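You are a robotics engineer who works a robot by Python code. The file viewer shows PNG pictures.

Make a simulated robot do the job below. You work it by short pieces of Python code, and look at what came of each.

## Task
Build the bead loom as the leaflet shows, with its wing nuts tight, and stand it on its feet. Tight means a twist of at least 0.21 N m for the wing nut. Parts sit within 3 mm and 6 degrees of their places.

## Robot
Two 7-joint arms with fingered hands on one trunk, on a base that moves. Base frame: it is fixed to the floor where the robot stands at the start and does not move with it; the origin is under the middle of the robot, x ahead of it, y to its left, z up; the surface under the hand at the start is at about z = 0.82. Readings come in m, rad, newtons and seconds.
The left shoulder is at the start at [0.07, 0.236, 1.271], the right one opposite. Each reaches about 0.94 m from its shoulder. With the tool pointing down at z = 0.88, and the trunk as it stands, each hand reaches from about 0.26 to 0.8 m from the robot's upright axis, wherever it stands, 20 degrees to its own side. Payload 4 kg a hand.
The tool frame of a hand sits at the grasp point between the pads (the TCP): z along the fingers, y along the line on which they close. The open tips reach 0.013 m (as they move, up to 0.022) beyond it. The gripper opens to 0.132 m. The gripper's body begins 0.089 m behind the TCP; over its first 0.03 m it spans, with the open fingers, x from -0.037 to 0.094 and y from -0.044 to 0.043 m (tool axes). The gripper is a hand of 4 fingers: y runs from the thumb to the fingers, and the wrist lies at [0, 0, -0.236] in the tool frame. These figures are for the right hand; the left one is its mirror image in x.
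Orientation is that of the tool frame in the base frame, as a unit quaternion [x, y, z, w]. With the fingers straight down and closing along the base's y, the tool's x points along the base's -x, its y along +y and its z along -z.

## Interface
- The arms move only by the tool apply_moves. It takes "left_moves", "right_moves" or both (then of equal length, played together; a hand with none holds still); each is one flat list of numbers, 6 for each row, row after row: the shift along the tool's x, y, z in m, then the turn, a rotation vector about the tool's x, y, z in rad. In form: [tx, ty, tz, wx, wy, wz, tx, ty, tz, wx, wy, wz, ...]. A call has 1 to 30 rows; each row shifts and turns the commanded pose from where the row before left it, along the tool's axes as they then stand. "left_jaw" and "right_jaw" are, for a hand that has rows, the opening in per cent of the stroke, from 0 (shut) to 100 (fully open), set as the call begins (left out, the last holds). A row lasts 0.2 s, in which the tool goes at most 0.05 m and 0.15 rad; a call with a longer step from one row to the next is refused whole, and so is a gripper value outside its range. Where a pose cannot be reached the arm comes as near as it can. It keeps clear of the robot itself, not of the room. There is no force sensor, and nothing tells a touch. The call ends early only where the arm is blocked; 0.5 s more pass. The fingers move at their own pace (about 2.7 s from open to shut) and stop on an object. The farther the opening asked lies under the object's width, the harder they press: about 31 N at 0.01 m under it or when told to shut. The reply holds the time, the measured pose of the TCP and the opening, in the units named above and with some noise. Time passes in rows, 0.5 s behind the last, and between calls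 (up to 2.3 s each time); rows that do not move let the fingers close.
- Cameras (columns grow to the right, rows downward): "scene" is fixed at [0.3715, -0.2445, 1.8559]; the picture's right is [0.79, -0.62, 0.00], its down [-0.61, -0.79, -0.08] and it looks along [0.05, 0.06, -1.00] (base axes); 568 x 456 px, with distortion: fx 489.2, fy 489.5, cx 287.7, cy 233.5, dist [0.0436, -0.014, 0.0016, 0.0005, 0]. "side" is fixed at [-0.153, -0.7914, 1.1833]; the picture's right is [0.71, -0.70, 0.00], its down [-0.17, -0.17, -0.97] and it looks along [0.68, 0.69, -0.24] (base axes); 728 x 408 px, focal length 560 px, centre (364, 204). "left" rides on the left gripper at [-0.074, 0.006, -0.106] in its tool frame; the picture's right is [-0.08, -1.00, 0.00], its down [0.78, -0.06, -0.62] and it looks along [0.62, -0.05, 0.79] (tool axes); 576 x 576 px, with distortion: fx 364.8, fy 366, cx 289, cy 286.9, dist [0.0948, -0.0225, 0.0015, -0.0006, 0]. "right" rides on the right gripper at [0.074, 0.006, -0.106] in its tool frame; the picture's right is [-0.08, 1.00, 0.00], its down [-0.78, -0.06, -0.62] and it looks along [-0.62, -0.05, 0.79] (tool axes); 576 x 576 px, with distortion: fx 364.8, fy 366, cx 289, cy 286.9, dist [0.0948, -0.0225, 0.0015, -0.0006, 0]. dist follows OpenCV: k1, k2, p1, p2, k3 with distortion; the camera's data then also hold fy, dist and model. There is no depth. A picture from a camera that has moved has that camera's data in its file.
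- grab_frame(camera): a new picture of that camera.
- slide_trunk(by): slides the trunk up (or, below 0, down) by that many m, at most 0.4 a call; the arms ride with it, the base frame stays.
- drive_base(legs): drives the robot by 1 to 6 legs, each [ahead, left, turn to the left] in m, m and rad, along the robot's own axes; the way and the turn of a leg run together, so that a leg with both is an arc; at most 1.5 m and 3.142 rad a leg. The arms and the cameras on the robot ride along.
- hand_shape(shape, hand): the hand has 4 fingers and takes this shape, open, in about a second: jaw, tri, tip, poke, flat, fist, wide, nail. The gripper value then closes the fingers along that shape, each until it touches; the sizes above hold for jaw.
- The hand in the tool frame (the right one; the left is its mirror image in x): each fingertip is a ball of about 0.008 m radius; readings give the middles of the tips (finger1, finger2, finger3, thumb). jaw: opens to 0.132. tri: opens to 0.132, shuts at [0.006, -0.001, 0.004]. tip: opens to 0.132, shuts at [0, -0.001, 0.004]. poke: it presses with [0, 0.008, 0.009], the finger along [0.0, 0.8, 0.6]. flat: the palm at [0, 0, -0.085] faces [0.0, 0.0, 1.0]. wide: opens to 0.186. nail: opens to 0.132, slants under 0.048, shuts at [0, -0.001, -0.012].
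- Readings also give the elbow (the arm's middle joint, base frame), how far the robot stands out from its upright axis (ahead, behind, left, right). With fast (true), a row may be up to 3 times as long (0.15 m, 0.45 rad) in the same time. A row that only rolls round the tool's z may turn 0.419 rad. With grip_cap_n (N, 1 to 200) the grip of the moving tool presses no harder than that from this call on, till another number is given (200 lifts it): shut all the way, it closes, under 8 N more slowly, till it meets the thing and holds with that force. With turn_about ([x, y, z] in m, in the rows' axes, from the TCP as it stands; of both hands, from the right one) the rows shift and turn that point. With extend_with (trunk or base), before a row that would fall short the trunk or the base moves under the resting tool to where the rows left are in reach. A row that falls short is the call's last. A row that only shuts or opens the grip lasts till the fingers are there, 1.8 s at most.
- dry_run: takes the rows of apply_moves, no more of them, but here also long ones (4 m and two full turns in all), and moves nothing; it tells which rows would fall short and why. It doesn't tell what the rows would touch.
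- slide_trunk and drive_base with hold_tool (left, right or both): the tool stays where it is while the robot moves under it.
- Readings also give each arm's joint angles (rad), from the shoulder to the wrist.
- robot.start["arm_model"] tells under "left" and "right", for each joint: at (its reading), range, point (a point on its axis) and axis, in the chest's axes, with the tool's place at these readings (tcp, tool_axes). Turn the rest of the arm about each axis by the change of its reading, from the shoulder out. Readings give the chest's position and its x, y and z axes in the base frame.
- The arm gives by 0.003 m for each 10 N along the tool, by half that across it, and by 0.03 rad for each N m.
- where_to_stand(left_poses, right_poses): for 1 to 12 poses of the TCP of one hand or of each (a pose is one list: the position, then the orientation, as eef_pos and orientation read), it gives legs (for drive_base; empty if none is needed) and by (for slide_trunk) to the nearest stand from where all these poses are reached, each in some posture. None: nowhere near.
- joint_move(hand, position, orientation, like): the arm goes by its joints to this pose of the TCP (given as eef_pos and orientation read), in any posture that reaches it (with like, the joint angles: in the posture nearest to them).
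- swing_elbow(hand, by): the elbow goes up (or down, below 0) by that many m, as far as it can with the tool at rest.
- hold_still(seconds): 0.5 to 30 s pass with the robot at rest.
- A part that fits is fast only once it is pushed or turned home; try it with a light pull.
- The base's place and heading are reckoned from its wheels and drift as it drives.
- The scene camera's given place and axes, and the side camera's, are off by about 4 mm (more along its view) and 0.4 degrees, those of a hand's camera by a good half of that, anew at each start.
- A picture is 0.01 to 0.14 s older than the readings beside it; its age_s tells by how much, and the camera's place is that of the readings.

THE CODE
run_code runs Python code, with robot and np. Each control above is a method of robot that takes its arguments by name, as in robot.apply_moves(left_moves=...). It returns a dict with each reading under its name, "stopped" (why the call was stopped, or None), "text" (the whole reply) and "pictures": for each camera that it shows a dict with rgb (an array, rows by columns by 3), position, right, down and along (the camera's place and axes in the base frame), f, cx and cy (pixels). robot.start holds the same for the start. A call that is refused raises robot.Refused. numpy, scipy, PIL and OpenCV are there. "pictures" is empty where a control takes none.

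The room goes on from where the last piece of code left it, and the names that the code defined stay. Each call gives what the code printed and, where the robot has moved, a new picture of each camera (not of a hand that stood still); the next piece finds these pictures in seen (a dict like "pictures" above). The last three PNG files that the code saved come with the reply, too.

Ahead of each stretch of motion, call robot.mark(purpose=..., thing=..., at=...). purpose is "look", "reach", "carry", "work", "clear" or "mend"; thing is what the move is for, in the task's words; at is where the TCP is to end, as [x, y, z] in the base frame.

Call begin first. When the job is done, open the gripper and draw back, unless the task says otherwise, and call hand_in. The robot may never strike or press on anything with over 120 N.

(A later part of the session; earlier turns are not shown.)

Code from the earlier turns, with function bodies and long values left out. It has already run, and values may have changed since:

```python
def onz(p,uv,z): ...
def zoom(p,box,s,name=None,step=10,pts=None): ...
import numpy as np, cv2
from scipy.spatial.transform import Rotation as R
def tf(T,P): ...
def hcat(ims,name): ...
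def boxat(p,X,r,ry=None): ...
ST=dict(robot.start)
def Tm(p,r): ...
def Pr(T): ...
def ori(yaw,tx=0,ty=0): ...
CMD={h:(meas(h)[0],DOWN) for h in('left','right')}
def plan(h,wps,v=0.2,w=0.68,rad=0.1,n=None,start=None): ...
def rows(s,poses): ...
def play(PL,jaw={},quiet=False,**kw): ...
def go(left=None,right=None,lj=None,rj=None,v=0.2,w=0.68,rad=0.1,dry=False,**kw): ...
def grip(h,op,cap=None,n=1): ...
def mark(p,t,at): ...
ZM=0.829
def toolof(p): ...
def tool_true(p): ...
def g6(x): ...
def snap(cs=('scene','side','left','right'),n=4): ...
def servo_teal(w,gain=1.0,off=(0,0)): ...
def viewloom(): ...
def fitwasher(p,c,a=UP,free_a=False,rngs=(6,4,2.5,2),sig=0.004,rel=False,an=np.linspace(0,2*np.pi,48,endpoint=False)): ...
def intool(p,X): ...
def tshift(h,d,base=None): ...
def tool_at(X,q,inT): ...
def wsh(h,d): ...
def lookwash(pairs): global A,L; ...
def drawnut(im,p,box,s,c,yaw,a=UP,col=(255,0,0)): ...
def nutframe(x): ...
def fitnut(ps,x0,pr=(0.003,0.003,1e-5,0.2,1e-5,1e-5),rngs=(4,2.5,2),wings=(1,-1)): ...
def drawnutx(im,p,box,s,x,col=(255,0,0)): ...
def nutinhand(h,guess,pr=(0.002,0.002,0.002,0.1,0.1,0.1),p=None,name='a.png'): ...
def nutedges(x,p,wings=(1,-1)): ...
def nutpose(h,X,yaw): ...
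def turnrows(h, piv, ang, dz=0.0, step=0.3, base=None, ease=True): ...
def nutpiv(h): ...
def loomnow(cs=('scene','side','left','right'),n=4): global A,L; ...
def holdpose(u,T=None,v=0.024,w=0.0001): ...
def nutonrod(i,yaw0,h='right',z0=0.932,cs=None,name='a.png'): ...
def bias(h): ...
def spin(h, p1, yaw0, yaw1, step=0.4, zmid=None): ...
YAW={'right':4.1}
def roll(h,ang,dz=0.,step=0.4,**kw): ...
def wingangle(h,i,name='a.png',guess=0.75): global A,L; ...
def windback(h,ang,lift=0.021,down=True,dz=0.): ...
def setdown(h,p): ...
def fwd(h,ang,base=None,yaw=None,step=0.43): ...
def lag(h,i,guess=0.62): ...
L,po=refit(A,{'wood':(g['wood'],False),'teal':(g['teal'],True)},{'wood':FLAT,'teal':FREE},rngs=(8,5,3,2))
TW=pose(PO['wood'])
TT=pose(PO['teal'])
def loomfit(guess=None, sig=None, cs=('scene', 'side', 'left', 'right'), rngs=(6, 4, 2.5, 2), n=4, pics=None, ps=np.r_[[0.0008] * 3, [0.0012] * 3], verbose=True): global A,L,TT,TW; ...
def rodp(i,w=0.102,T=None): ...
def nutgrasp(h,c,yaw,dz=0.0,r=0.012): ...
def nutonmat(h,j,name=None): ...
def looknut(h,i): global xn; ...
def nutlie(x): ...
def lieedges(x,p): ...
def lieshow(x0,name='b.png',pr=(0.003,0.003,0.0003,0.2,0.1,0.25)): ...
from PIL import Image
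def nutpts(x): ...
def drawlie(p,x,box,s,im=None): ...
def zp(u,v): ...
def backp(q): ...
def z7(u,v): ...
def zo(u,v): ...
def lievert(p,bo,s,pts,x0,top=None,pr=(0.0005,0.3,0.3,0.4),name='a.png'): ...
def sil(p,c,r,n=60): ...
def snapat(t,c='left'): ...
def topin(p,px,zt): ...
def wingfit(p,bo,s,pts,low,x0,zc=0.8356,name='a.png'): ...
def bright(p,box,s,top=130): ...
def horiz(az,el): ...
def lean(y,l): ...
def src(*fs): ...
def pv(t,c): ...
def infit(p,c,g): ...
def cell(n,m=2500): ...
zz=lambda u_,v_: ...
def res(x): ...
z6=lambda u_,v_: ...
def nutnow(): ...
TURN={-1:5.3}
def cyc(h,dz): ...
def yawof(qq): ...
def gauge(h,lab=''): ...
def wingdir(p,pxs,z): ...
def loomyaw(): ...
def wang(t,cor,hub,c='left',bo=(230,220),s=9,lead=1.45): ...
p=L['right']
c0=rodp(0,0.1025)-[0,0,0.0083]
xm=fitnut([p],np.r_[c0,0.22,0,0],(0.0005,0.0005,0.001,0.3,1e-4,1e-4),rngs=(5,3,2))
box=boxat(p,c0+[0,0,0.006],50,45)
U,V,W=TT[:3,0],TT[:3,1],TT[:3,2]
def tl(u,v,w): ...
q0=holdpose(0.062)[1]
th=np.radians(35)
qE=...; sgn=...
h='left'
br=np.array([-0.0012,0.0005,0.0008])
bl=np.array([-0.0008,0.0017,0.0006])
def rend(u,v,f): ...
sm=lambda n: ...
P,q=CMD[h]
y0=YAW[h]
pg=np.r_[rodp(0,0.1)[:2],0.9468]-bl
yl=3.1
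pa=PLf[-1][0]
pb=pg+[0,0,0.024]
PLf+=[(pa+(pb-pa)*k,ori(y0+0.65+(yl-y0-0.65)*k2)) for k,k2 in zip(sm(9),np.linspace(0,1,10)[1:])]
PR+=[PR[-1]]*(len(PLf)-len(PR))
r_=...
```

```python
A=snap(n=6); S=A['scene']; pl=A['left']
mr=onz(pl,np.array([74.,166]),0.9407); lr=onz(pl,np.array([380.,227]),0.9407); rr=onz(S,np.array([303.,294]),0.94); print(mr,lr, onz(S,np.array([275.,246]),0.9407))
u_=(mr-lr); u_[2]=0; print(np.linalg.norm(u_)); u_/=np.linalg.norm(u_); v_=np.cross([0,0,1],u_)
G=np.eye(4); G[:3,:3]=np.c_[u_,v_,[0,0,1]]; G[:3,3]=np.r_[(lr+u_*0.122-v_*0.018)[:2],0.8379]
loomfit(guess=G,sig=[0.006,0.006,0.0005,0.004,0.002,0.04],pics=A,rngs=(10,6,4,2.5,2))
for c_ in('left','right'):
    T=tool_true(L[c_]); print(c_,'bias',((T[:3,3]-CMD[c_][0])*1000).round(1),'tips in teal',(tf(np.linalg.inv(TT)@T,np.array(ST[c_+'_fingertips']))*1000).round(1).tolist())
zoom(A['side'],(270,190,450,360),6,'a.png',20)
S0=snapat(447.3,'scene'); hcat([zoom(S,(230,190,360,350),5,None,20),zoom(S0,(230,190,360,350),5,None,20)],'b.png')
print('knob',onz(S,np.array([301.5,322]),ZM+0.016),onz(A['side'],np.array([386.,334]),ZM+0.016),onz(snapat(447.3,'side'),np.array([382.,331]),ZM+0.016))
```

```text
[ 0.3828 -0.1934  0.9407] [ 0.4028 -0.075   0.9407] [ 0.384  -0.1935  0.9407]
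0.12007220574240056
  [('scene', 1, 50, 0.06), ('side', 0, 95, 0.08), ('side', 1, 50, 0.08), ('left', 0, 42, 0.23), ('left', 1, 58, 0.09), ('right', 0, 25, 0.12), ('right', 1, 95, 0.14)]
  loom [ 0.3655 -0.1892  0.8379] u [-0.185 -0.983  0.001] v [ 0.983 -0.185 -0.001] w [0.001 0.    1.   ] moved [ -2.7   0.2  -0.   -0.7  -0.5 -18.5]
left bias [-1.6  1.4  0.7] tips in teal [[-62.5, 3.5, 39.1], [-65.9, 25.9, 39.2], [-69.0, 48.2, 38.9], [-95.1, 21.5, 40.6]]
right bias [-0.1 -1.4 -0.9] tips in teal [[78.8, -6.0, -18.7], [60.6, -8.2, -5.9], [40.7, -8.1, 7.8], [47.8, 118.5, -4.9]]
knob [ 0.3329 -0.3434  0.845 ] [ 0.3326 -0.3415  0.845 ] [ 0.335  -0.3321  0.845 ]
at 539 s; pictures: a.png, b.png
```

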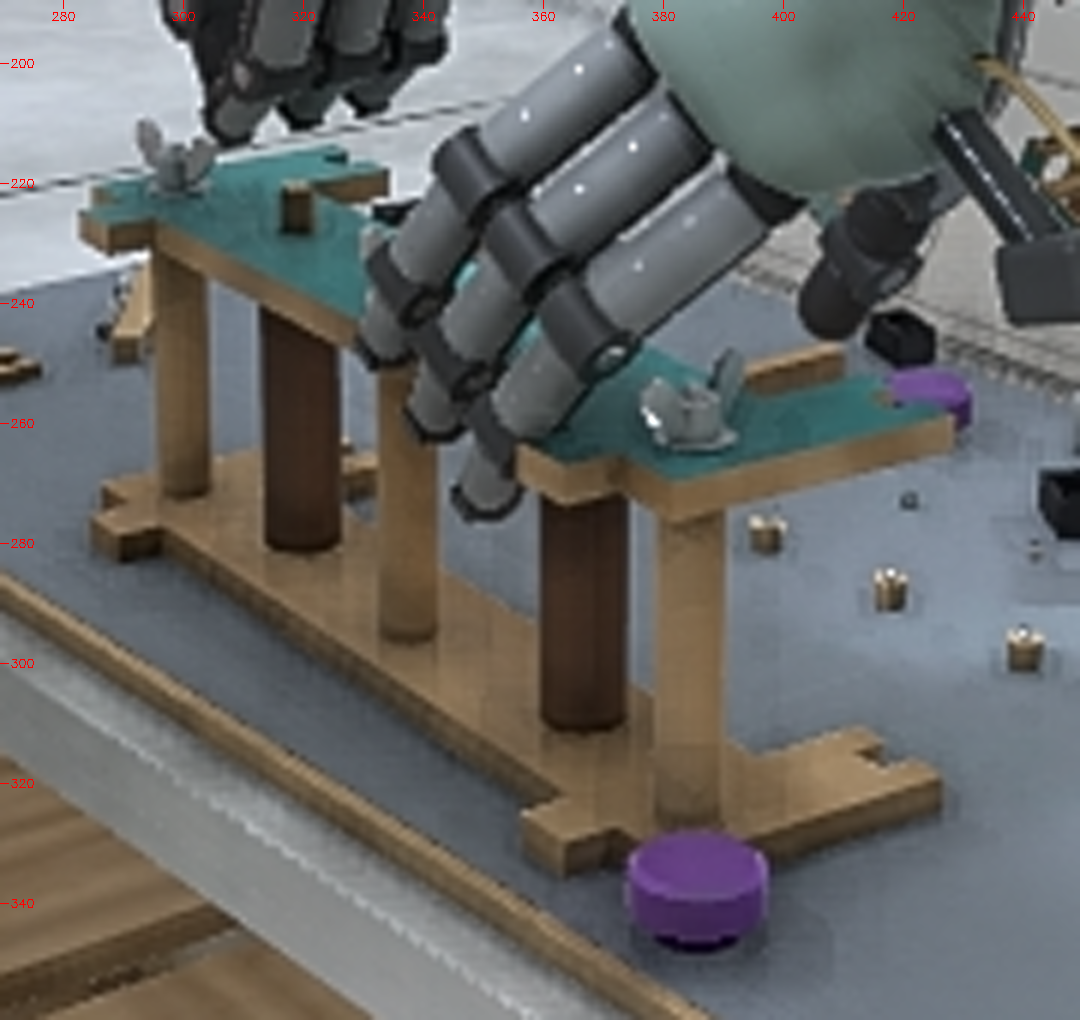

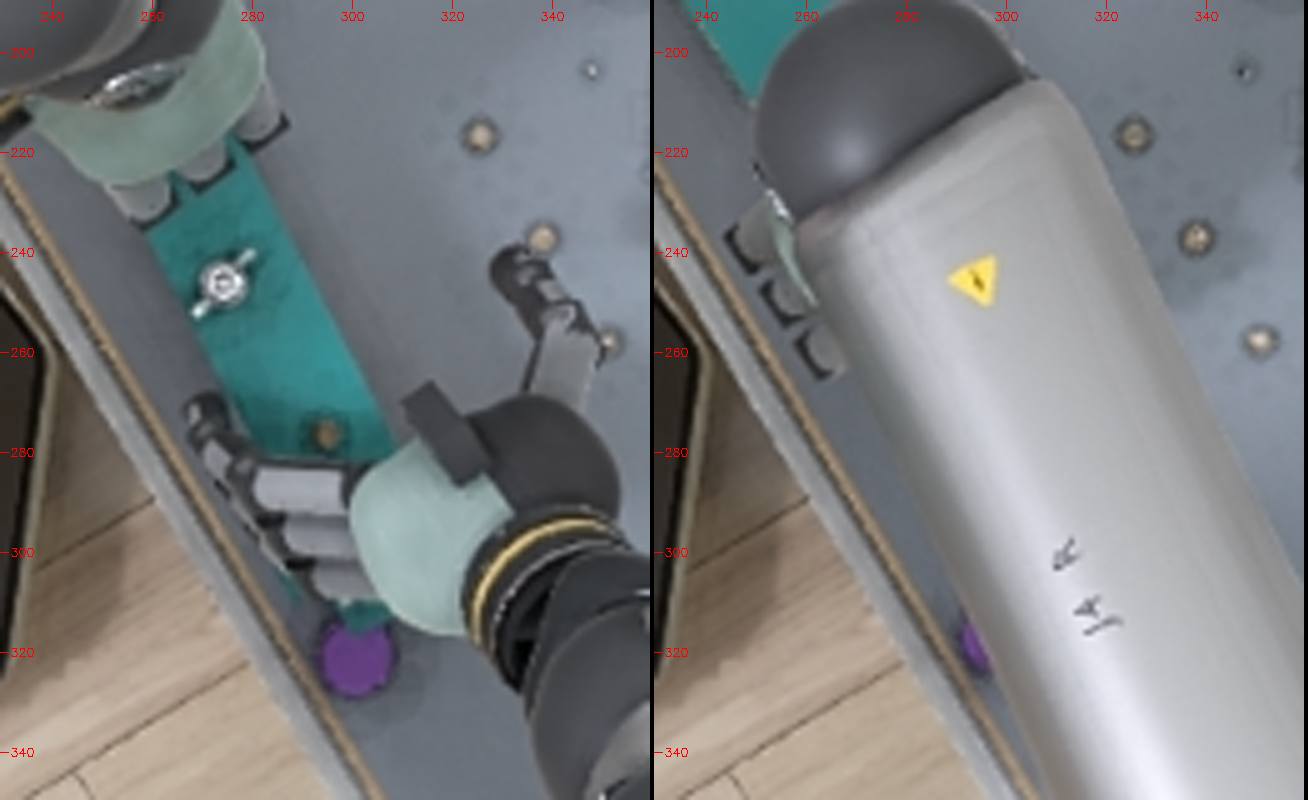

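```python
U,V,W=TT[:3,0],TT[:3,1],TT[:3,2]; q0=holdpose(0.062)[1]; br=np.array([-0.0005,-0.0005,-0.0005])
a_=rend(0.056,0.031,1); b_=rend(0.134,0.031,1); c_=rend(0.134,0.036,1)
mark('mend','bead loom',c_[0])
go(right=[a_+(0.06,),b_+(0.09,),c_+(0.04,)],rad=0.008)
loomfit(sig=[0.004,0.004,0.0003,0.002,0.002,0.02],n=4)
T=tool_true(L['right']); print('bias',((T[:3,3]-CMD['right'][0])*1000).round(1),'tips in teal',(tf(np.linalg.inv(TT)@T,np.array(ST['right_fingertips']))*1000).round(1).tolist())
```

```text
t 540.8 rows 7
right pos [ 0.3758 -0.3287  0.9276] err mm [-0.3  1.1  0.8] rot err mrad [3.4 4.5 3.7] open 0.1064 j [ 1.75  1.66 -2.01  2.13 -0.99  0.34 -0.89]
  [('scene', 1, 108, 0.1), ('side', 0, 99, 0.09), ('side', 1, 62, 0.17), ('left', 0, 42, 0.28), ('left', 1, 58, 0.13), ('right', 0, 78, 0.09), ('right', 1, 111, 0.16)]
  loom [ 0.3653 -0.1898  0.838 ] u [-0.182 -0.983  0.002] v [ 0.983 -0.182 -0.002] w [0.002 0.001 1.   ] moved [ 0.5  0.   0.1 -1.2 -1.   2.6]
bias [-0.8 -1.  -0.5] tips in teal [[152.1, -26.3, -17.0], [134.3, -26.5, -4.3], [114.7, -25.9, 9.2], [135.3, 99.3, -2.9]]
at 541 s; pictures: scene, right, side
```

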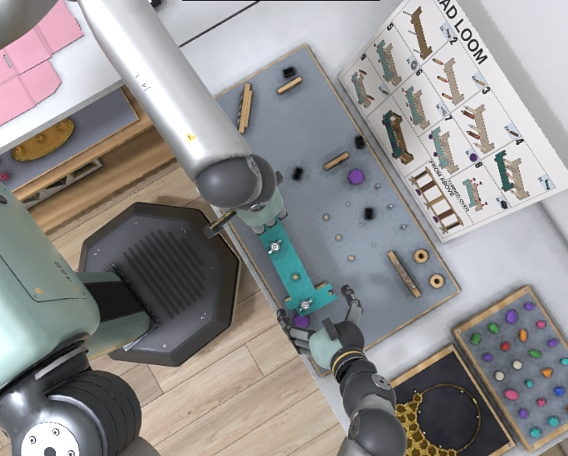

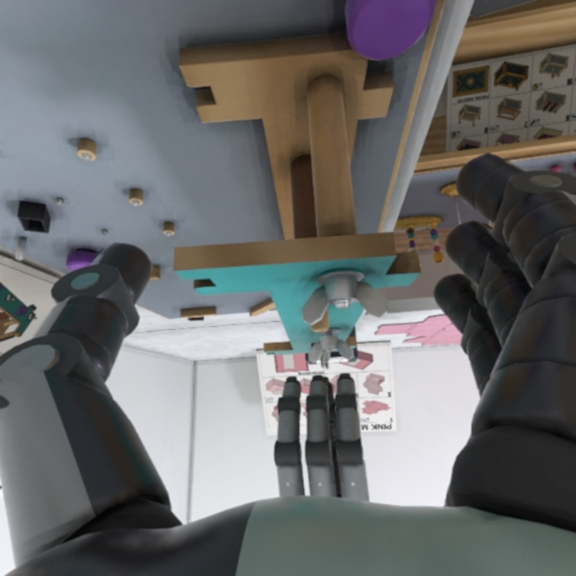

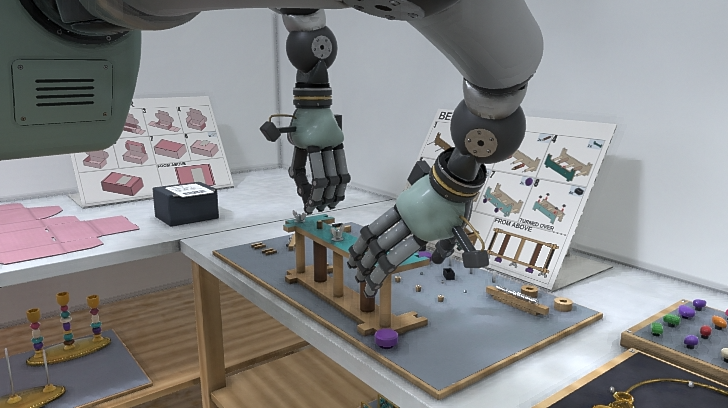

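```python
g_=(CMD['right'][0]+V*0.0033-U*0.0003-[0,0,0.001],CMD['right'][1])
mark('mend','bead loom',g_[0])
play({'right':plan('right',[g_],n=4)},{'right':0.074},grip_cap_n=8,quiet=True); grip('right',0.074)
G=np.eye(4); G[:3,:3]=R.from_rotvec([0,0,-0.075-np.pi/2]).as_matrix(); G[:3,3]=[0.3865,-0.1139,TW[2,3]]
Tflat=np.eye(4); Tflat[:3,:3]=R.from_rotvec([0,0,np.arctan2(TW[1,0],TW[0,0])]).as_matrix(); Tflat[:3,3]=TW[:3,3]
D=G@np.linalg.inv(Tflat); tg=Pr(D@Tm(*CMD['right'])); print(tg[0])
mark('mend','bead loom',tg[0])
go(right=[tg],v=0.07,w=0.15,rad=0.05)
loomfit(guess=G,sig=[0.008,0.008,0.001,0.01,0.005,0.06],n=4,rngs=(12,8,5,3,2))
for c_ in('left','right'):
    T=tool_true(L[c_]); print(c_,'bias',((T[:3,3]-CMD[c_][0])*1000).round(1),'tips in teal',(tf(np.linalg.inv(TT)@T,np.array(ST[c_+'_fingertips']))*1000).round(1).tolist())
```

```text
t 543.4 rows 1
right pos [ 0.3789 -0.3292  0.9251] err mm [-0.5  0.9 -0.7] rot err mrad [4.4 5.3 5.6] open 0.073 j [ 1.75  1.64 -2.01  2.11 -0.99  0.35 -0.89]
[[ 0.0221  0.0388  0.005 ]
 [-0.0007  0.0402  0.0048]
 [-0.0231  0.0459  0.0063]
 [ 0.0003 -0.0515  0.0043]]
[ 0.4157 -0.2519  0.9258]
t 545.4 rows 7
right pos [ 0.4136 -0.2525  0.9257] err mm [-2.1 -0.6 -0.1] rot err mrad [ 3.5 -3.9 -2. ] open 0.0718 j [ 1.69  1.39 -1.99  2.11 -0.86  0.29 -0.76]
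  [('scene', 1, 83, 0.14), ('side', 0, 94, 0.14), ('side', 1, 67, 0.19), ('left', 0, 46, 0.1), ('left', 1, 32, 0.35), ('right', 0, 78, 0.17), ('right', 1, 91, 0.19)]
  loom [ 0.3969 -0.1225  0.838 ] u [-0.119 -0.993 -0.001] v [ 0.993 -0.119 -0.001] w [ 0.001 -0.001  1.   ] moved [  8.9  11.   -0.1  -1.4   0.8 -44.4]
left bias [5.  0.5 0.9] tips in teal [[7.8, -9.1, 39.0], [5.9, 13.5, 39.2], [4.4, 36.0, 39.0], [-23.5, 11.1, 40.6]]
right bias [-1.3 -2.4 -0.2] tips in teal [[145.5, -5.1, -17.9], [127.8, -5.5, -4.7], [109.1, -12.7, 8.0], [124.5, 84.6, -3.3]]
at 545 s; pictures: scene, right, side
```

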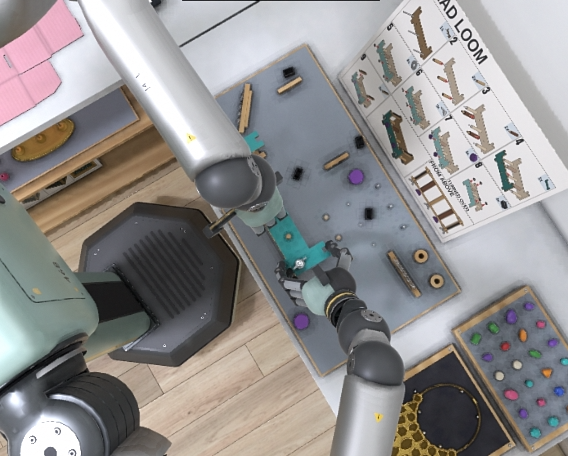

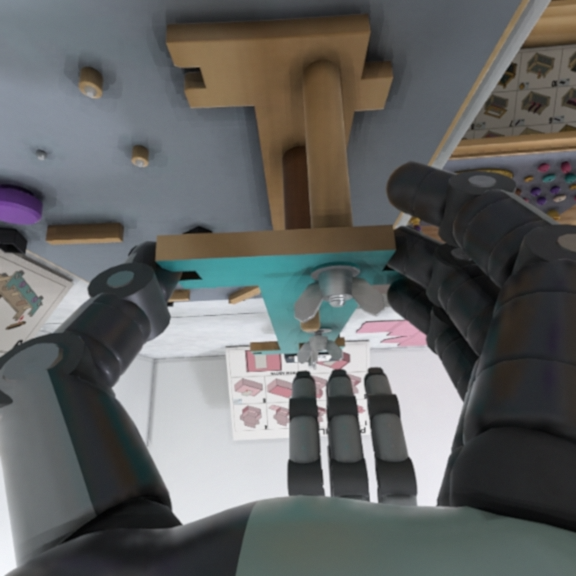

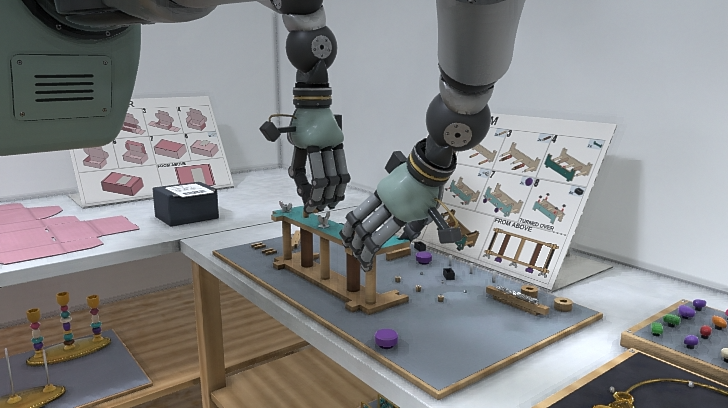

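```python
loomfit(sig=[0.003,0.003,0.0003,0.002,0.002,0.02],n=5,cs=('scene','side','right'))
loomfit(sig=[0.001,0.001,0.0003,0.002,0.002,0.005],n=5)
for c_ in('left','right'):
    T=tool_true(L[c_]); print(c_,'bias',((T[:3,3]-CMD[c_][0])*1000).round(1),'tips in teal',(tf(np.linalg.inv(TT)@T,np.array(ST[c_+'_fingertips']))*1000).round(1).tolist())
c0=rodp(0,0.1025)-[0,0,0.0083]; p=L['left']
xm=fitnut([L['left'],L['right']],np.r_[c0,0.20,0,0],(0.0007,0.0007,0.0005,0.3,1e-4,1e-4),rngs=(5,3,2)); print(xm.round(4),c0)
ims=[]
for c_,r_,s in(('left',45,7),('right',35,9)):
    p=L[c_]; box=boxat(p,c0+[0,0,0.006],r_,r_); ims.append(drawnutx(zoom(p,box,s,None,20),p,box,s,xm))
hcat(ims,'a.png')
```

```text
[('scene', 1, 82, 0.08), ('side', 0, 95, 0.13), ('side', 1, 67, 0.16), ('right', 0, 77, 0.2), ('right', 1, 96, 0.17)]
  loom [ 0.3972 -0.1224  0.8378] u [-0.12  -0.993 -0.   ] v [ 0.993 -0.12  -0.   ] w [ 0. -0.  1.] moved [-0.1  0.3 -0.1  1.4 -0.4 -1.1]
  [('scene', 1, 83, 0.09), ('side', 0, 95, 0.12), ('side', 1, 67, 0.17), ('left', 0, 71, 0.16), ('left', 1, 71, 0.16), ('right', 0, 77, 0.15), ('right', 1, 90, 0.19)]
  loom [ 0.3971 -0.1225  0.8379] u [-0.119 -0.993 -0.001] v [ 0.993 -0.119 -0.001] w [ 0.001 -0.001  1.   ] moved [ 0.  -0.1  0.  -0.9  0.1  1.2]
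left bias [-1.6  1.2  0.8] tips in teal [[7.9, -15.9, 39.1], [6.0, 6.7, 39.2], [4.5, 29.2, 39.0], [-23.4, 4.3, 40.6]]
right bias [-1.1 -2.3 -0.3] tips in teal [[145.5, -5.1, -17.9], [127.8, -5.5, -4.7], [109.1, -12.7, 8.0], [124.5, 84.6, -3.3]]
  fit: [('left', 55, 0.63), ('right', 59, 1.0)]
[ 0.414  -0.1249  0.9333  0.2409  0.     -0.    ] [ 0.4151 -0.1247  0.932 ]
at 545 s; pictures: a.png
```

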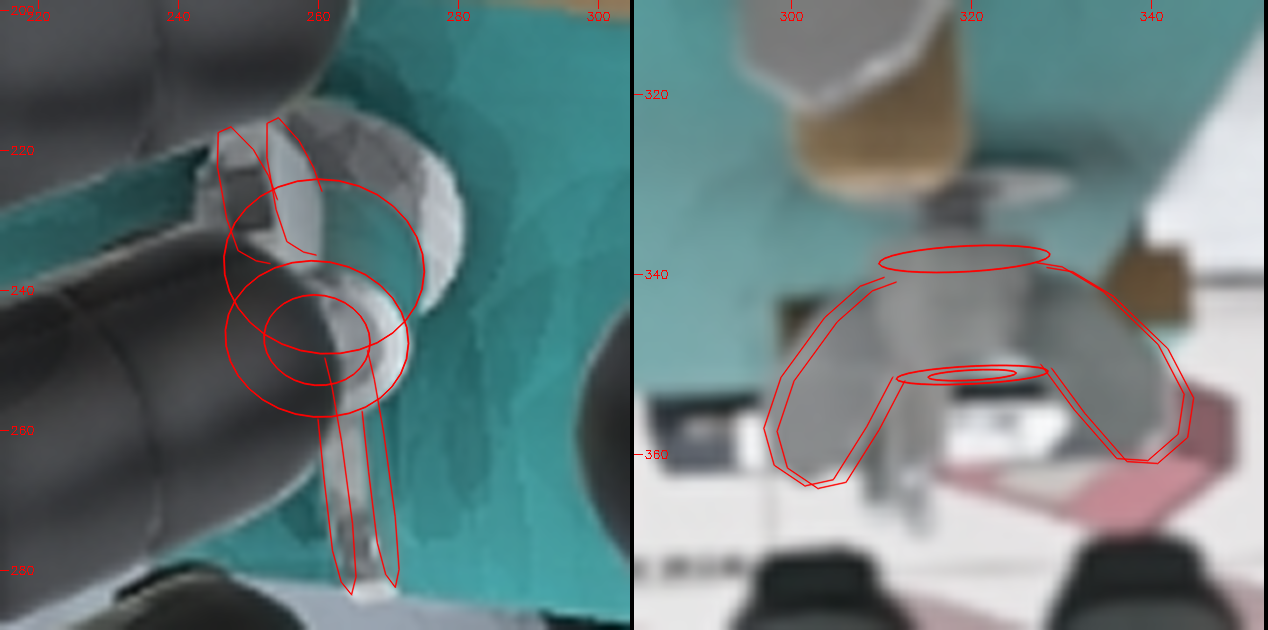

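```python
h='left'; bl=np.array([-0.0012,0.0016,0.0007]); Z0=np.r_[rodp(0,0.1)[:2],0.9466]-bl; P,q=CMD[h]
x_=[(P+(Z0+[0,0,0.022]-P)*k,q) for k in (0.35,0.85,1)]+[(Z0+[0,0,z],q) for z in(0.014,0.005,0)]
y_=YAW[h]; st=fwd(h,4.65,Z0-[0,0,0.0005],step=0.41); YAW[h]=y_
r_=robot.dry_run(left_moves=[float(z) for z in rows(CMD[h],x_+st).ravel()]); print(r_['text']); assert 'every row' in r_['text']
mark('reach','wing nut',Z0)
play({h:x_},quiet=True); ims=[gauge(h,'land')[1]]
mark('work','wing nut',Z0); Z0=Z0-[0,0,0.0005]
play({h:fwd(h,4.65,Z0,step=0.41)},fast=True); TURN[0]=4.6; ims.append(gauge(h,'4.6')[1]); hcat(ims,'a.png'); print(ST["left joints allow a turn about the tool's z of"])
```

```text
every row is in reach
left fingertips at the last pose, as now bent (base frame): [[0.43, -0.147, 0.941], [0.429, -0.124, 0.941], [0.429, -0.101, 0.941], [0.399, -0.125, 0.943]]
land t 547.1 yaw err 1.6 other 1.7 pos err [-1.8  1.1  0.8] op 0.0129 [0.0001 0.0136 0.0051] [ 0.     -0.0159  0.0038]
t 550.1 rows 13
left pos [ 0.4148 -0.1252  0.9463] err mm [-1.5  1.1  0.9] rot err mrad [-1.4  1.4 -3.8] open 0.0128 j [ 2.11 -0.27 -2.15  1.7  -0.78  0.43 -2.71]
4.6 t 550.1 yaw err -3.6 other 0.3 pos err [-1.5  1.1  0.9] op 0.0128 [0.0001 0.0136 0.0051] [ 0.     -0.0159  0.0038]
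[0.349, -5.934]
at 550 s; pictures: scene, left, side, a.png
```

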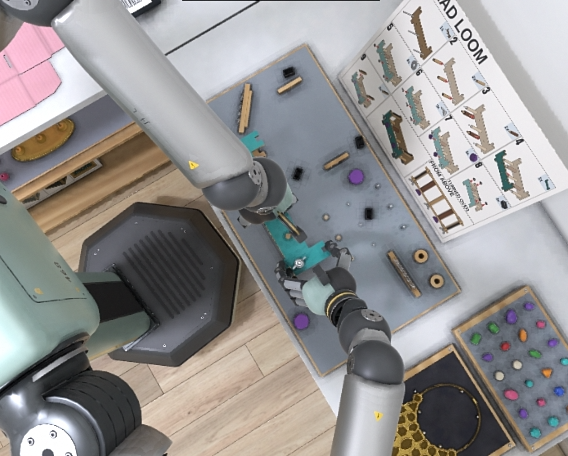

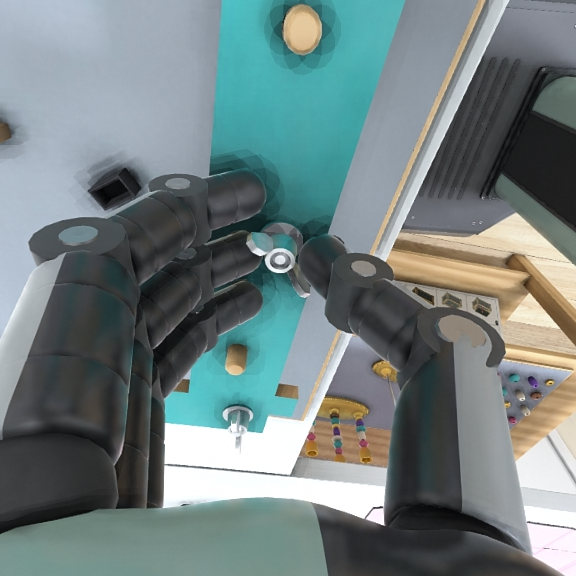

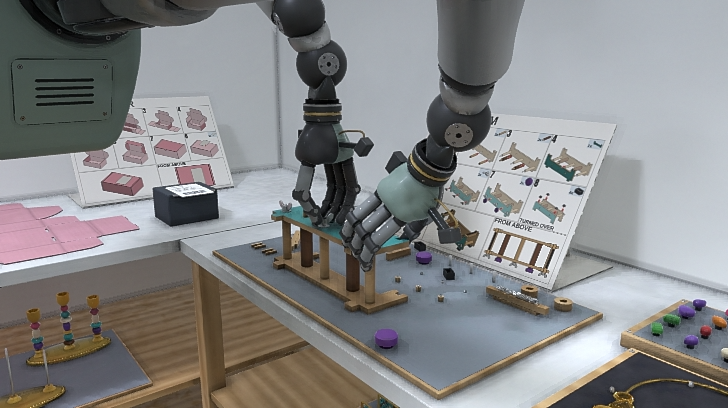

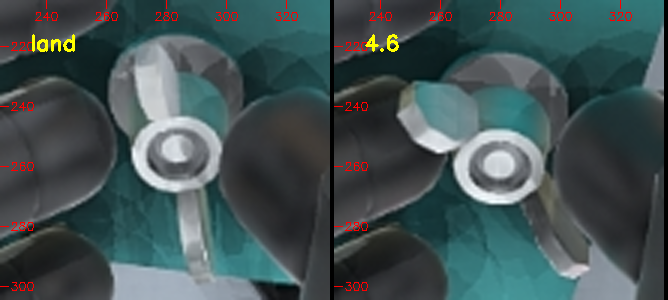

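```python
ims=[]
for k in range(6):
    x_,Z0=cyc(h,-0.00043)
    play({h:x_+fwd(h,3.65,Z0)},fast=True,quiet=True); TURN[0]+=np.pi; e,im=gauge(h,'%.1f'%TURN[0]); ims.append(im)
    if e>6 or ST['left_opening']>0.0136: break
while len(ims)<6: ims.append(ims[-1]*0)
Image.fromarray(np.vstack([np.hstack(ims[:3]),np.hstack(ims[3:6])])).save('a.png'); print(Z0)
hcat([zoom(snapat(t,'left'),(255,235,305,280),10,None,10) for t in (518.1,525.9,ST['t'])],'b.png')
```

```text
7.7 t 555.1 yaw err -2.4 other -0.3 pos err [-0.9  2.   0.2] op 0.0128 [0.     0.0157 0.0063] [ 0.     -0.0159  0.0038]
10.9 t 560.3 yaw err -0.3 other -0.4 pos err [-0.8  1.7  0.5] op 0.0129 [0.     0.0157 0.0063] [ 0.     -0.0159  0.0038]
14.0 t 565.4 yaw err -3.6 other -0.6 pos err [-1.6  0.9  0.3] op 0.0132 [0.0001 0.0163 0.0053] [ 0.     -0.0159  0.0038]
17.2 t 570.6 yaw err -2.6 other -0.7 pos err [-0.3  1.5  0. ] op 0.0127 [-0.0006  0.0147  0.0067] [ 0.     -0.0159  0.0038]
20.3 t 575.6 yaw err -2.4 other -1.0 pos err [-1.8  0.2  2.5] op 0.0127 [-0.0004  0.0161  0.0061] [ 0.     -0.0159  0.0038]
23.4 t 580.7 yaw err 1.6 other -4.3 pos err [-0.5  1.5  1.2] op 0.0128 [-0.0001  0.0151  0.0063] [ 0.     -0.0159  0.0038]
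[ 0.4163 -0.1263  0.9428]
at 581 s; pictures: scene, side, a.png, b.png
```

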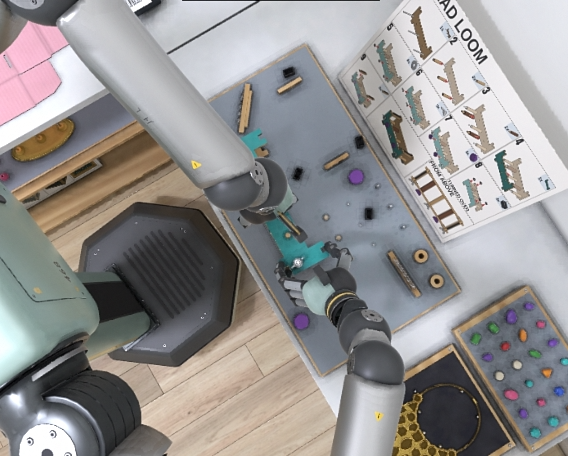

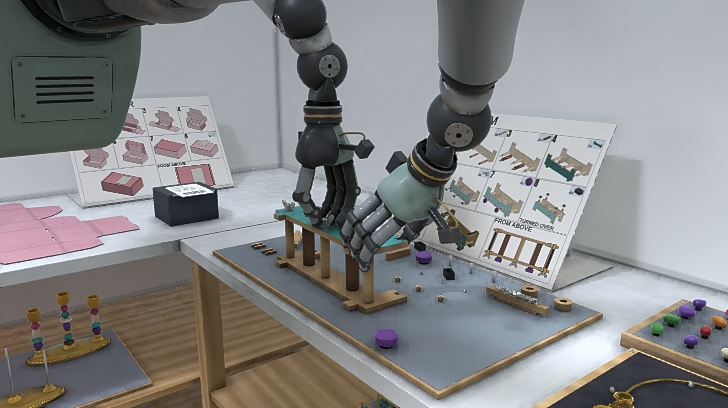

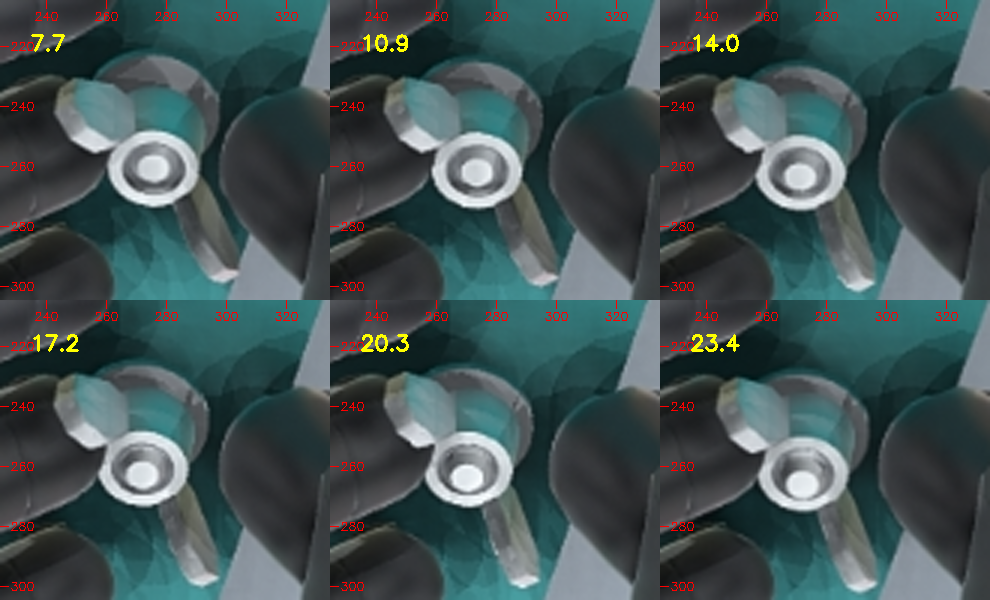

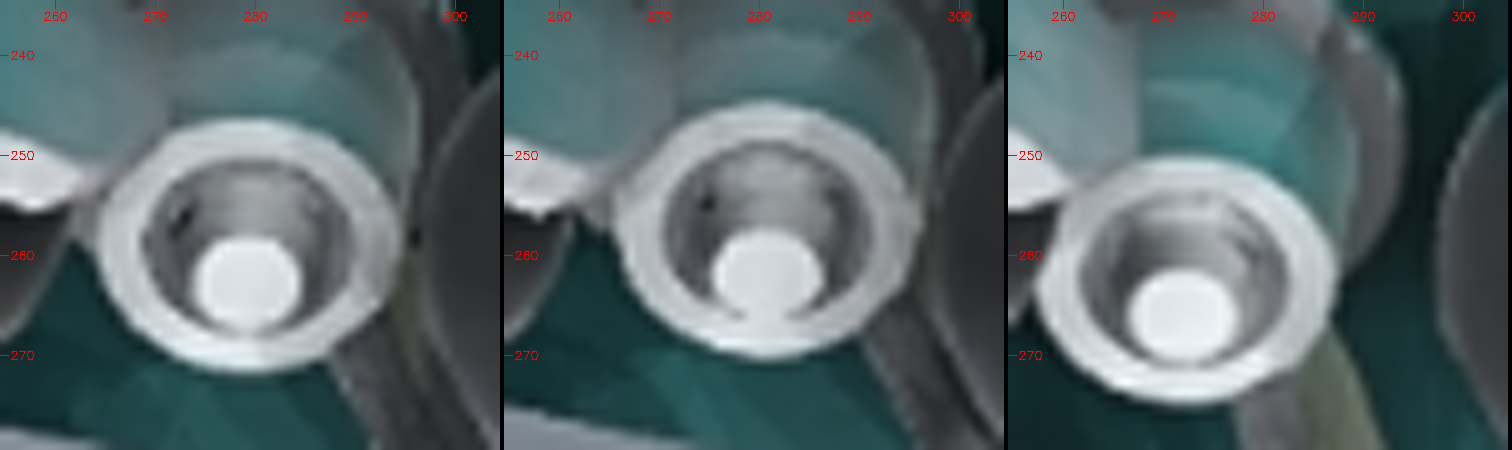

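```python
loomfit(sig=[0.004,0.004,0.0003,0.002,0.002,0.03],n=5,rngs=(9,6,4,2.5,2))
for c_ in('left','right'):
    T=tool_true(L[c_]); print(c_,'bias',((T[:3,3]-CMD[c_][0])*1000).round(1),'tips in teal',(tf(np.linalg.inv(TT)@T,np.array(ST[c_+'_fingertips']))*1000).round(1).tolist())
print(rodp(0,0.1),CMD[h][0])
def cyc2(h,Znew):
    x_=windback(h,3.65); d=Znew-x_[-1][0]; n=len(x_)
    return [(a+d*np.clip((k-2)/5,0,1),b) for k,(a,b) in enumerate(x_)]
Z0=np.r_[rodp(0,0.1)[:2]-bl[:2],0.9426]; ims=[]
play({h:cyc2(h,Z0)+fwd(h,3.65,Z0)},fast=True,quiet=True); TURN[0]+=np.pi; e,im=gauge(h,'%.1f'%TURN[0]); ims.append(im)
hcat(ims+[zoom(snapat(ST['t'],'left'),(255,235,305,280),10,None,10)],'a.png')
```

```text
[('scene', 0, 1, 0.19), ('scene', 1, 70, 0.13), ('side', 0, 99, 0.09), ('side', 1, 43, 0.17), ('left', 0, 1, 2.0), ('left', 1, 77, 0.09), ('right', 0, 74, 0.14), ('right', 1, 55, 0.19)]
  loom [ 0.4009 -0.1191  0.8378] u [-0.158 -0.987 -0.   ] v [ 0.987 -0.158  0.003] w [-0.003  0.     1.   ] moved [ -2.9   3.2   0.1   3.6  -0.6 -39.5]
left bias [-1.1  1.6  1.4] tips in teal [[23.0, 32.8, 12.4], [0.7, 30.1, 11.2], [-21.4, 24.8, 12.2], [6.2, -0.4, 13.9]]
right bias [-0.6 -2.3 -0.6] tips in teal [[150.1, -7.3, -18.4], [131.2, -8.3, -4.5], [113.4, -9.9, 8.2], [125.4, 84.9, -5.0]]
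[ 0.4184 -0.1219  0.9379] [ 0.4163 -0.1263  0.9428]
26.6 t 586.6 yaw err -3.8 other -2.9 pos err [-2.3  1.8  1.4] op 0.0129 [-0.0002  0.0145  0.0046] [ 0.     -0.0159  0.0038]
at 587 s; pictures: scene, left, side, a.png
```

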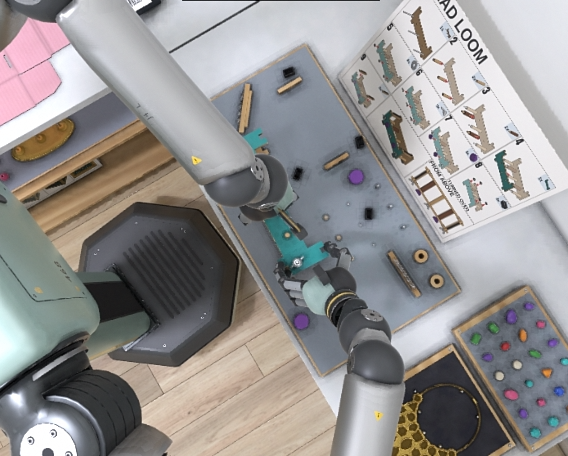

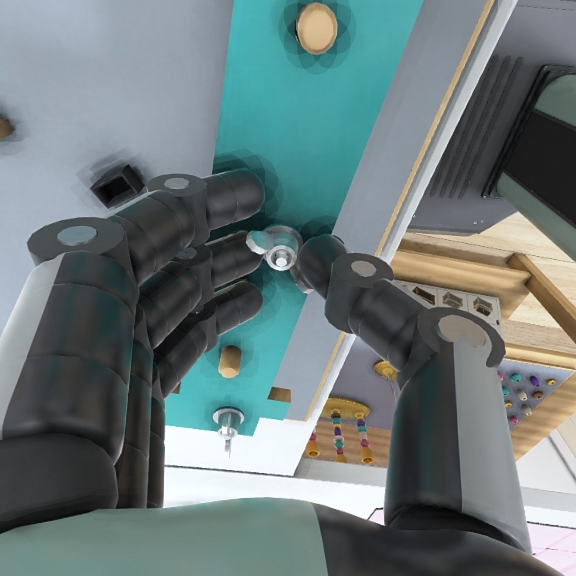

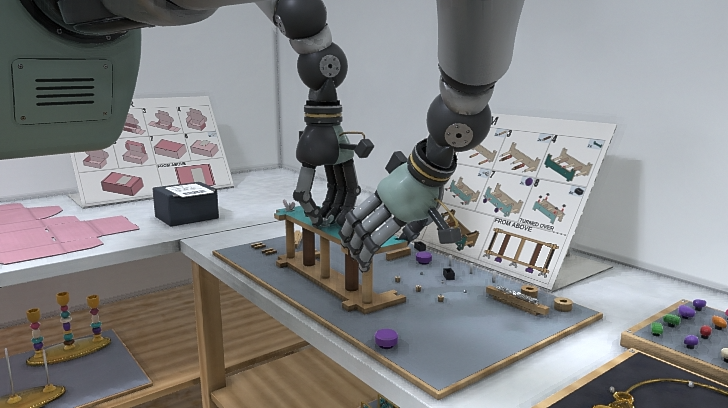

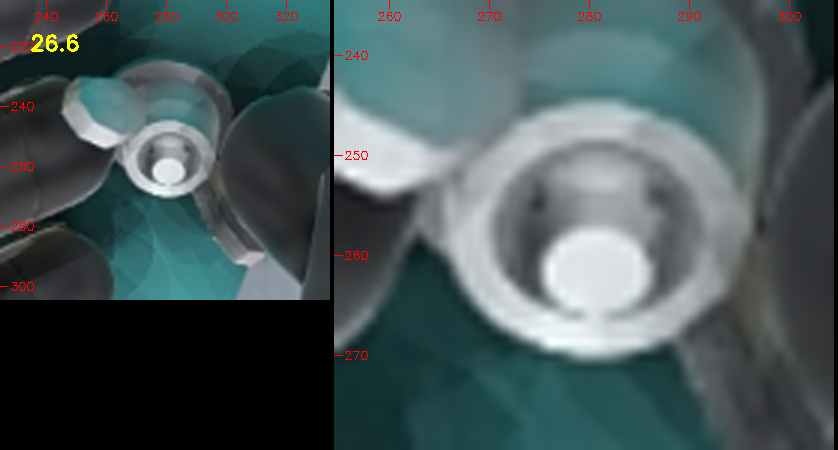

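```python
ims=[]
play({h:cyc2(h,Z0)+fwd(h,1.2,Z0,step=0.3)},fast=True,quiet=True); TURN[0]+=1.2-(3.65-np.pi); e,im=gauge(h,'%.1f'%TURN[0]); ims.append(im)
play({h:fwd(h,0.1,Z0)+[(Z0.copy(),ori(YAW[h]))]},{h:0.007},quiet=True); TURN[0]+=0.1; e,im=gauge(h,'%.1f c'%TURN[0]); ims.append(im)
for k in range(4):
    if e>8.5: break
    play({h:fwd(h,0.22,Z0,step=0.22)},quiet=True); TURN[0]+=0.22; e,im=gauge(h,'%.1f'%TURN[0]); ims.append(im)
while len(ims)<6: ims.append(ims[-1]*0)
Image.fromarray(np.vstack([np.hstack(ims[:3]),np.hstack(ims[3:6])])).save('a.png'); print(YAW); loomyaw()
```

```text
27.3 t 590.8 yaw err 1.9 other -2.1 pos err [-0.8  1.6  0.3] op 0.013 [-0.0001  0.0153  0.0058] [ 0.     -0.0159  0.0038]
27.4 c t 591.6 yaw err -1.9 other -2.8 pos err [-2.2  1.3  1.9] op 0.0096 [-0.0003  0.0127  0.0034] [-0.0002 -0.0098  0.0006]
27.6 t 592.4 yaw err 4.4 other -2.8 pos err [-2.1  1.6  1.9] op 0.009 [-0.0002  0.0141  0.0047] [-0.0005 -0.0109  0.002 ]
27.8 t 593.2 yaw err 4.4 other -1.4 pos err [0.7 0.6 2.4] op 0.0093 [-0.0002  0.0141  0.0047] [-0.0001 -0.0102  0.0018]
28.0 t 594.1 yaw err 8.7 other -0.6 pos err [-0.8  2.1  4.1] op 0.0073 [-0.0004  0.0118  0.0038] [ 0.0002 -0.0068  0.0015]
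{'right': 3.37, 'left': 0.13999999999999976}
   loom yaw -0.1710 [ 0.4012 -0.1179  0.8378]  hand yaw errs (mrad) {'left': np.float64(8.5), 'right': np.float64(-7.1)}
at 594 s; pictures: scene, left, side, a.png
```

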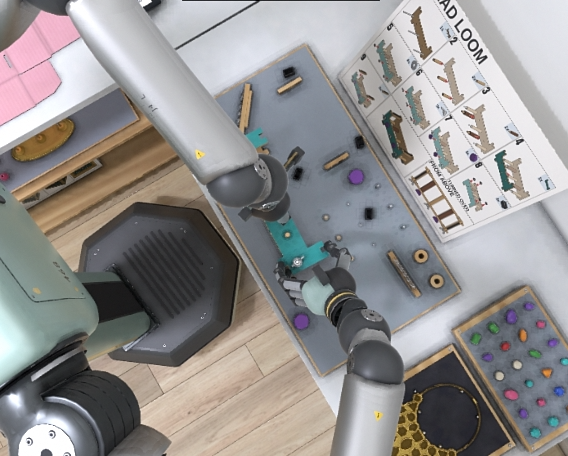

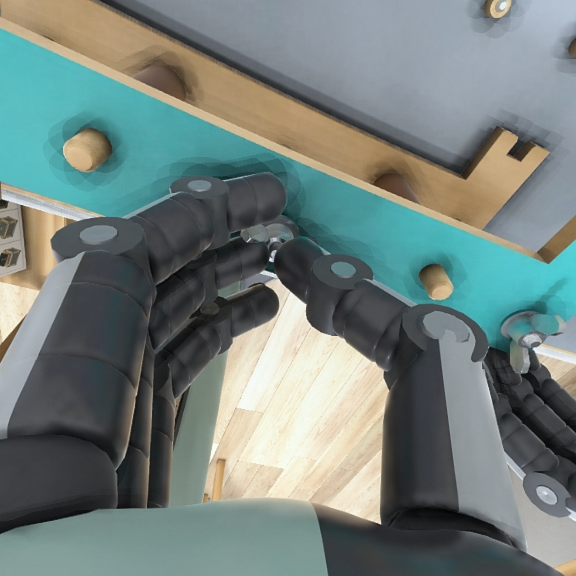

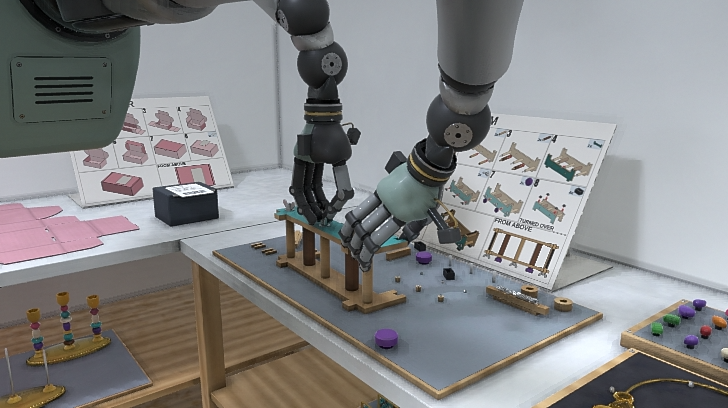

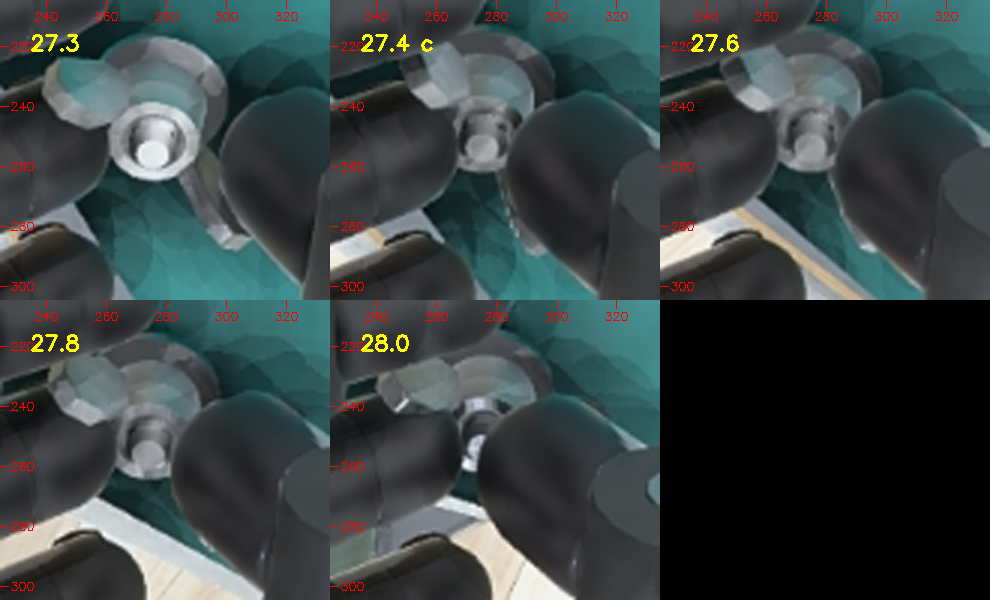

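```python
Z0=Z0-[0,0,0.0007]
play({h:fwd(h,0.2,Z0,step=0.1)},quiet=True); TURN[0]+=0.2; e,im=gauge(h,'%.1f'%TURN[0]); loomyaw()
ims=[]
for t in (593.2,594.1,ST['t']):
    p=snapat(t,'left'); im=zoom(p,(230,210,300,275),9,None,10); cv2.putText(im,str(t),(40,50),0,0.8,(255,255,0),2); ims.append(im)
hcat(ims,'a.png')
```

```text
28.2 t 595.0 yaw err 0.1 other -1.6 pos err [-2.4  1.5  1.5] op 0.0072 [0.0001 0.0155 0.006 ] [-0.0011 -0.0133  0.0044]
   loom yaw -0.1697 [ 0.4011 -0.1179  0.8379]  hand yaw errs (mrad) {'left': np.float64(0.3), 'right': np.float64(-6.6)}
at 597 s; pictures: scene, left, side, a.png
```

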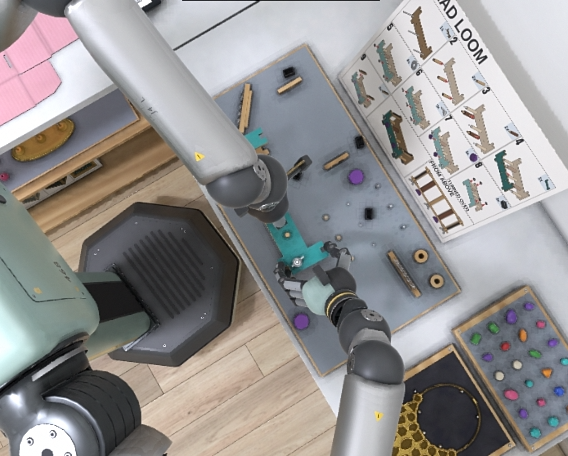

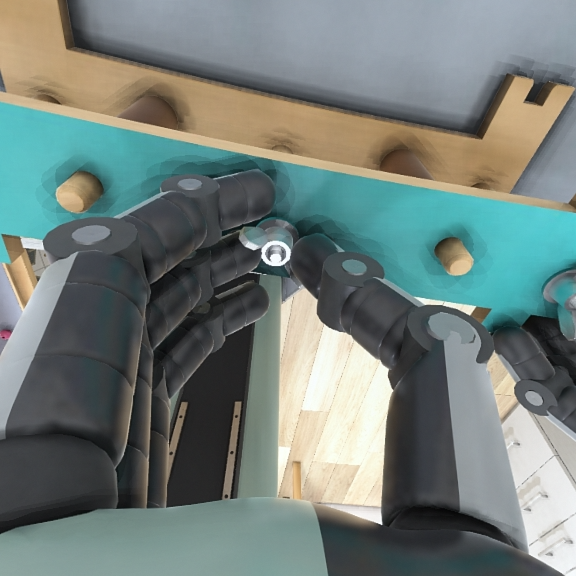

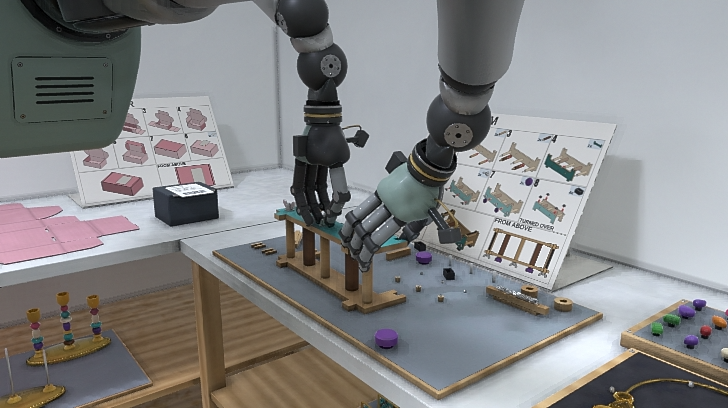

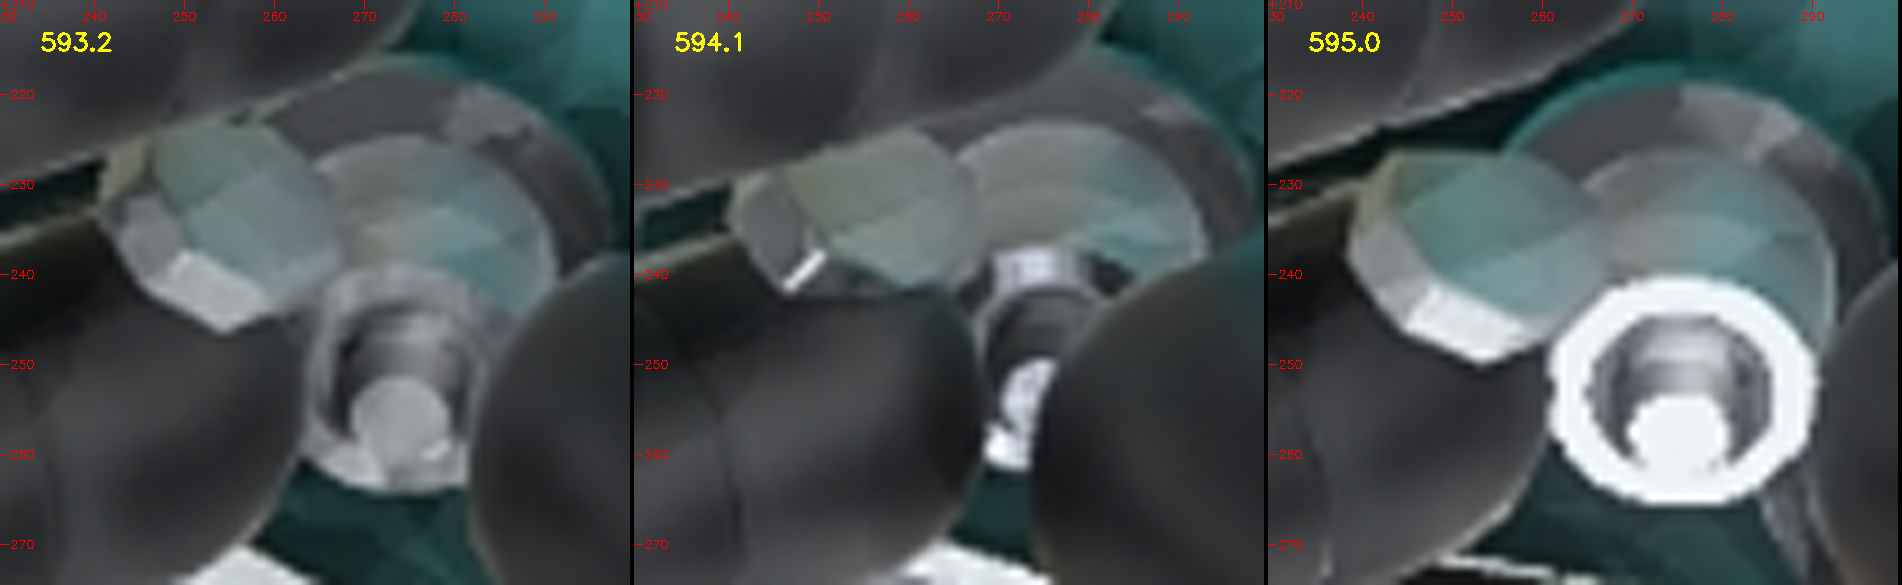

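```python
ims=[]
for k in range(3):
    play({h:fwd(h,0.16,Z0,step=0.16)},quiet=True); TURN[0]+=0.16; e,im=gauge(h,'%.1f'%TURN[0])
    p=snapat(ST['t'],'left'); im=zoom(p,(230,210,320,295),6,None,10); cv2.putText(im,'%.2f'%TURN[0],(40,50),0,0.8,(255,255,0),2); ims.append(im)
    if e>6 or ST['left_opening']>0.009: break
hcat(ims,'a.png'); loomyaw(); print(YAW)
```

```text
28.4 t 599.7 yaw err 4.4 other -1.9 pos err [-0.8  0.8  2.9] op 0.0068 [0.0001 0.0155 0.006 ] [-0.0011 -0.0133  0.0044]
28.6 t 600.3 yaw err 6.7 other -2.6 pos err [-2.5  1.5  1.2] op 0.0067 [-0.0001  0.0141  0.006 ] [-0.0011 -0.0133  0.0044]
   loom yaw -0.1730 [ 0.4012 -0.1175  0.838 ]  hand yaw errs (mrad) {'left': np.float64(5.1), 'right': np.float64(-8.8)}
{'right': 3.37, 'left': -0.3800000000000002}
at 600 s; pictures: scene, left, side, a.png
```

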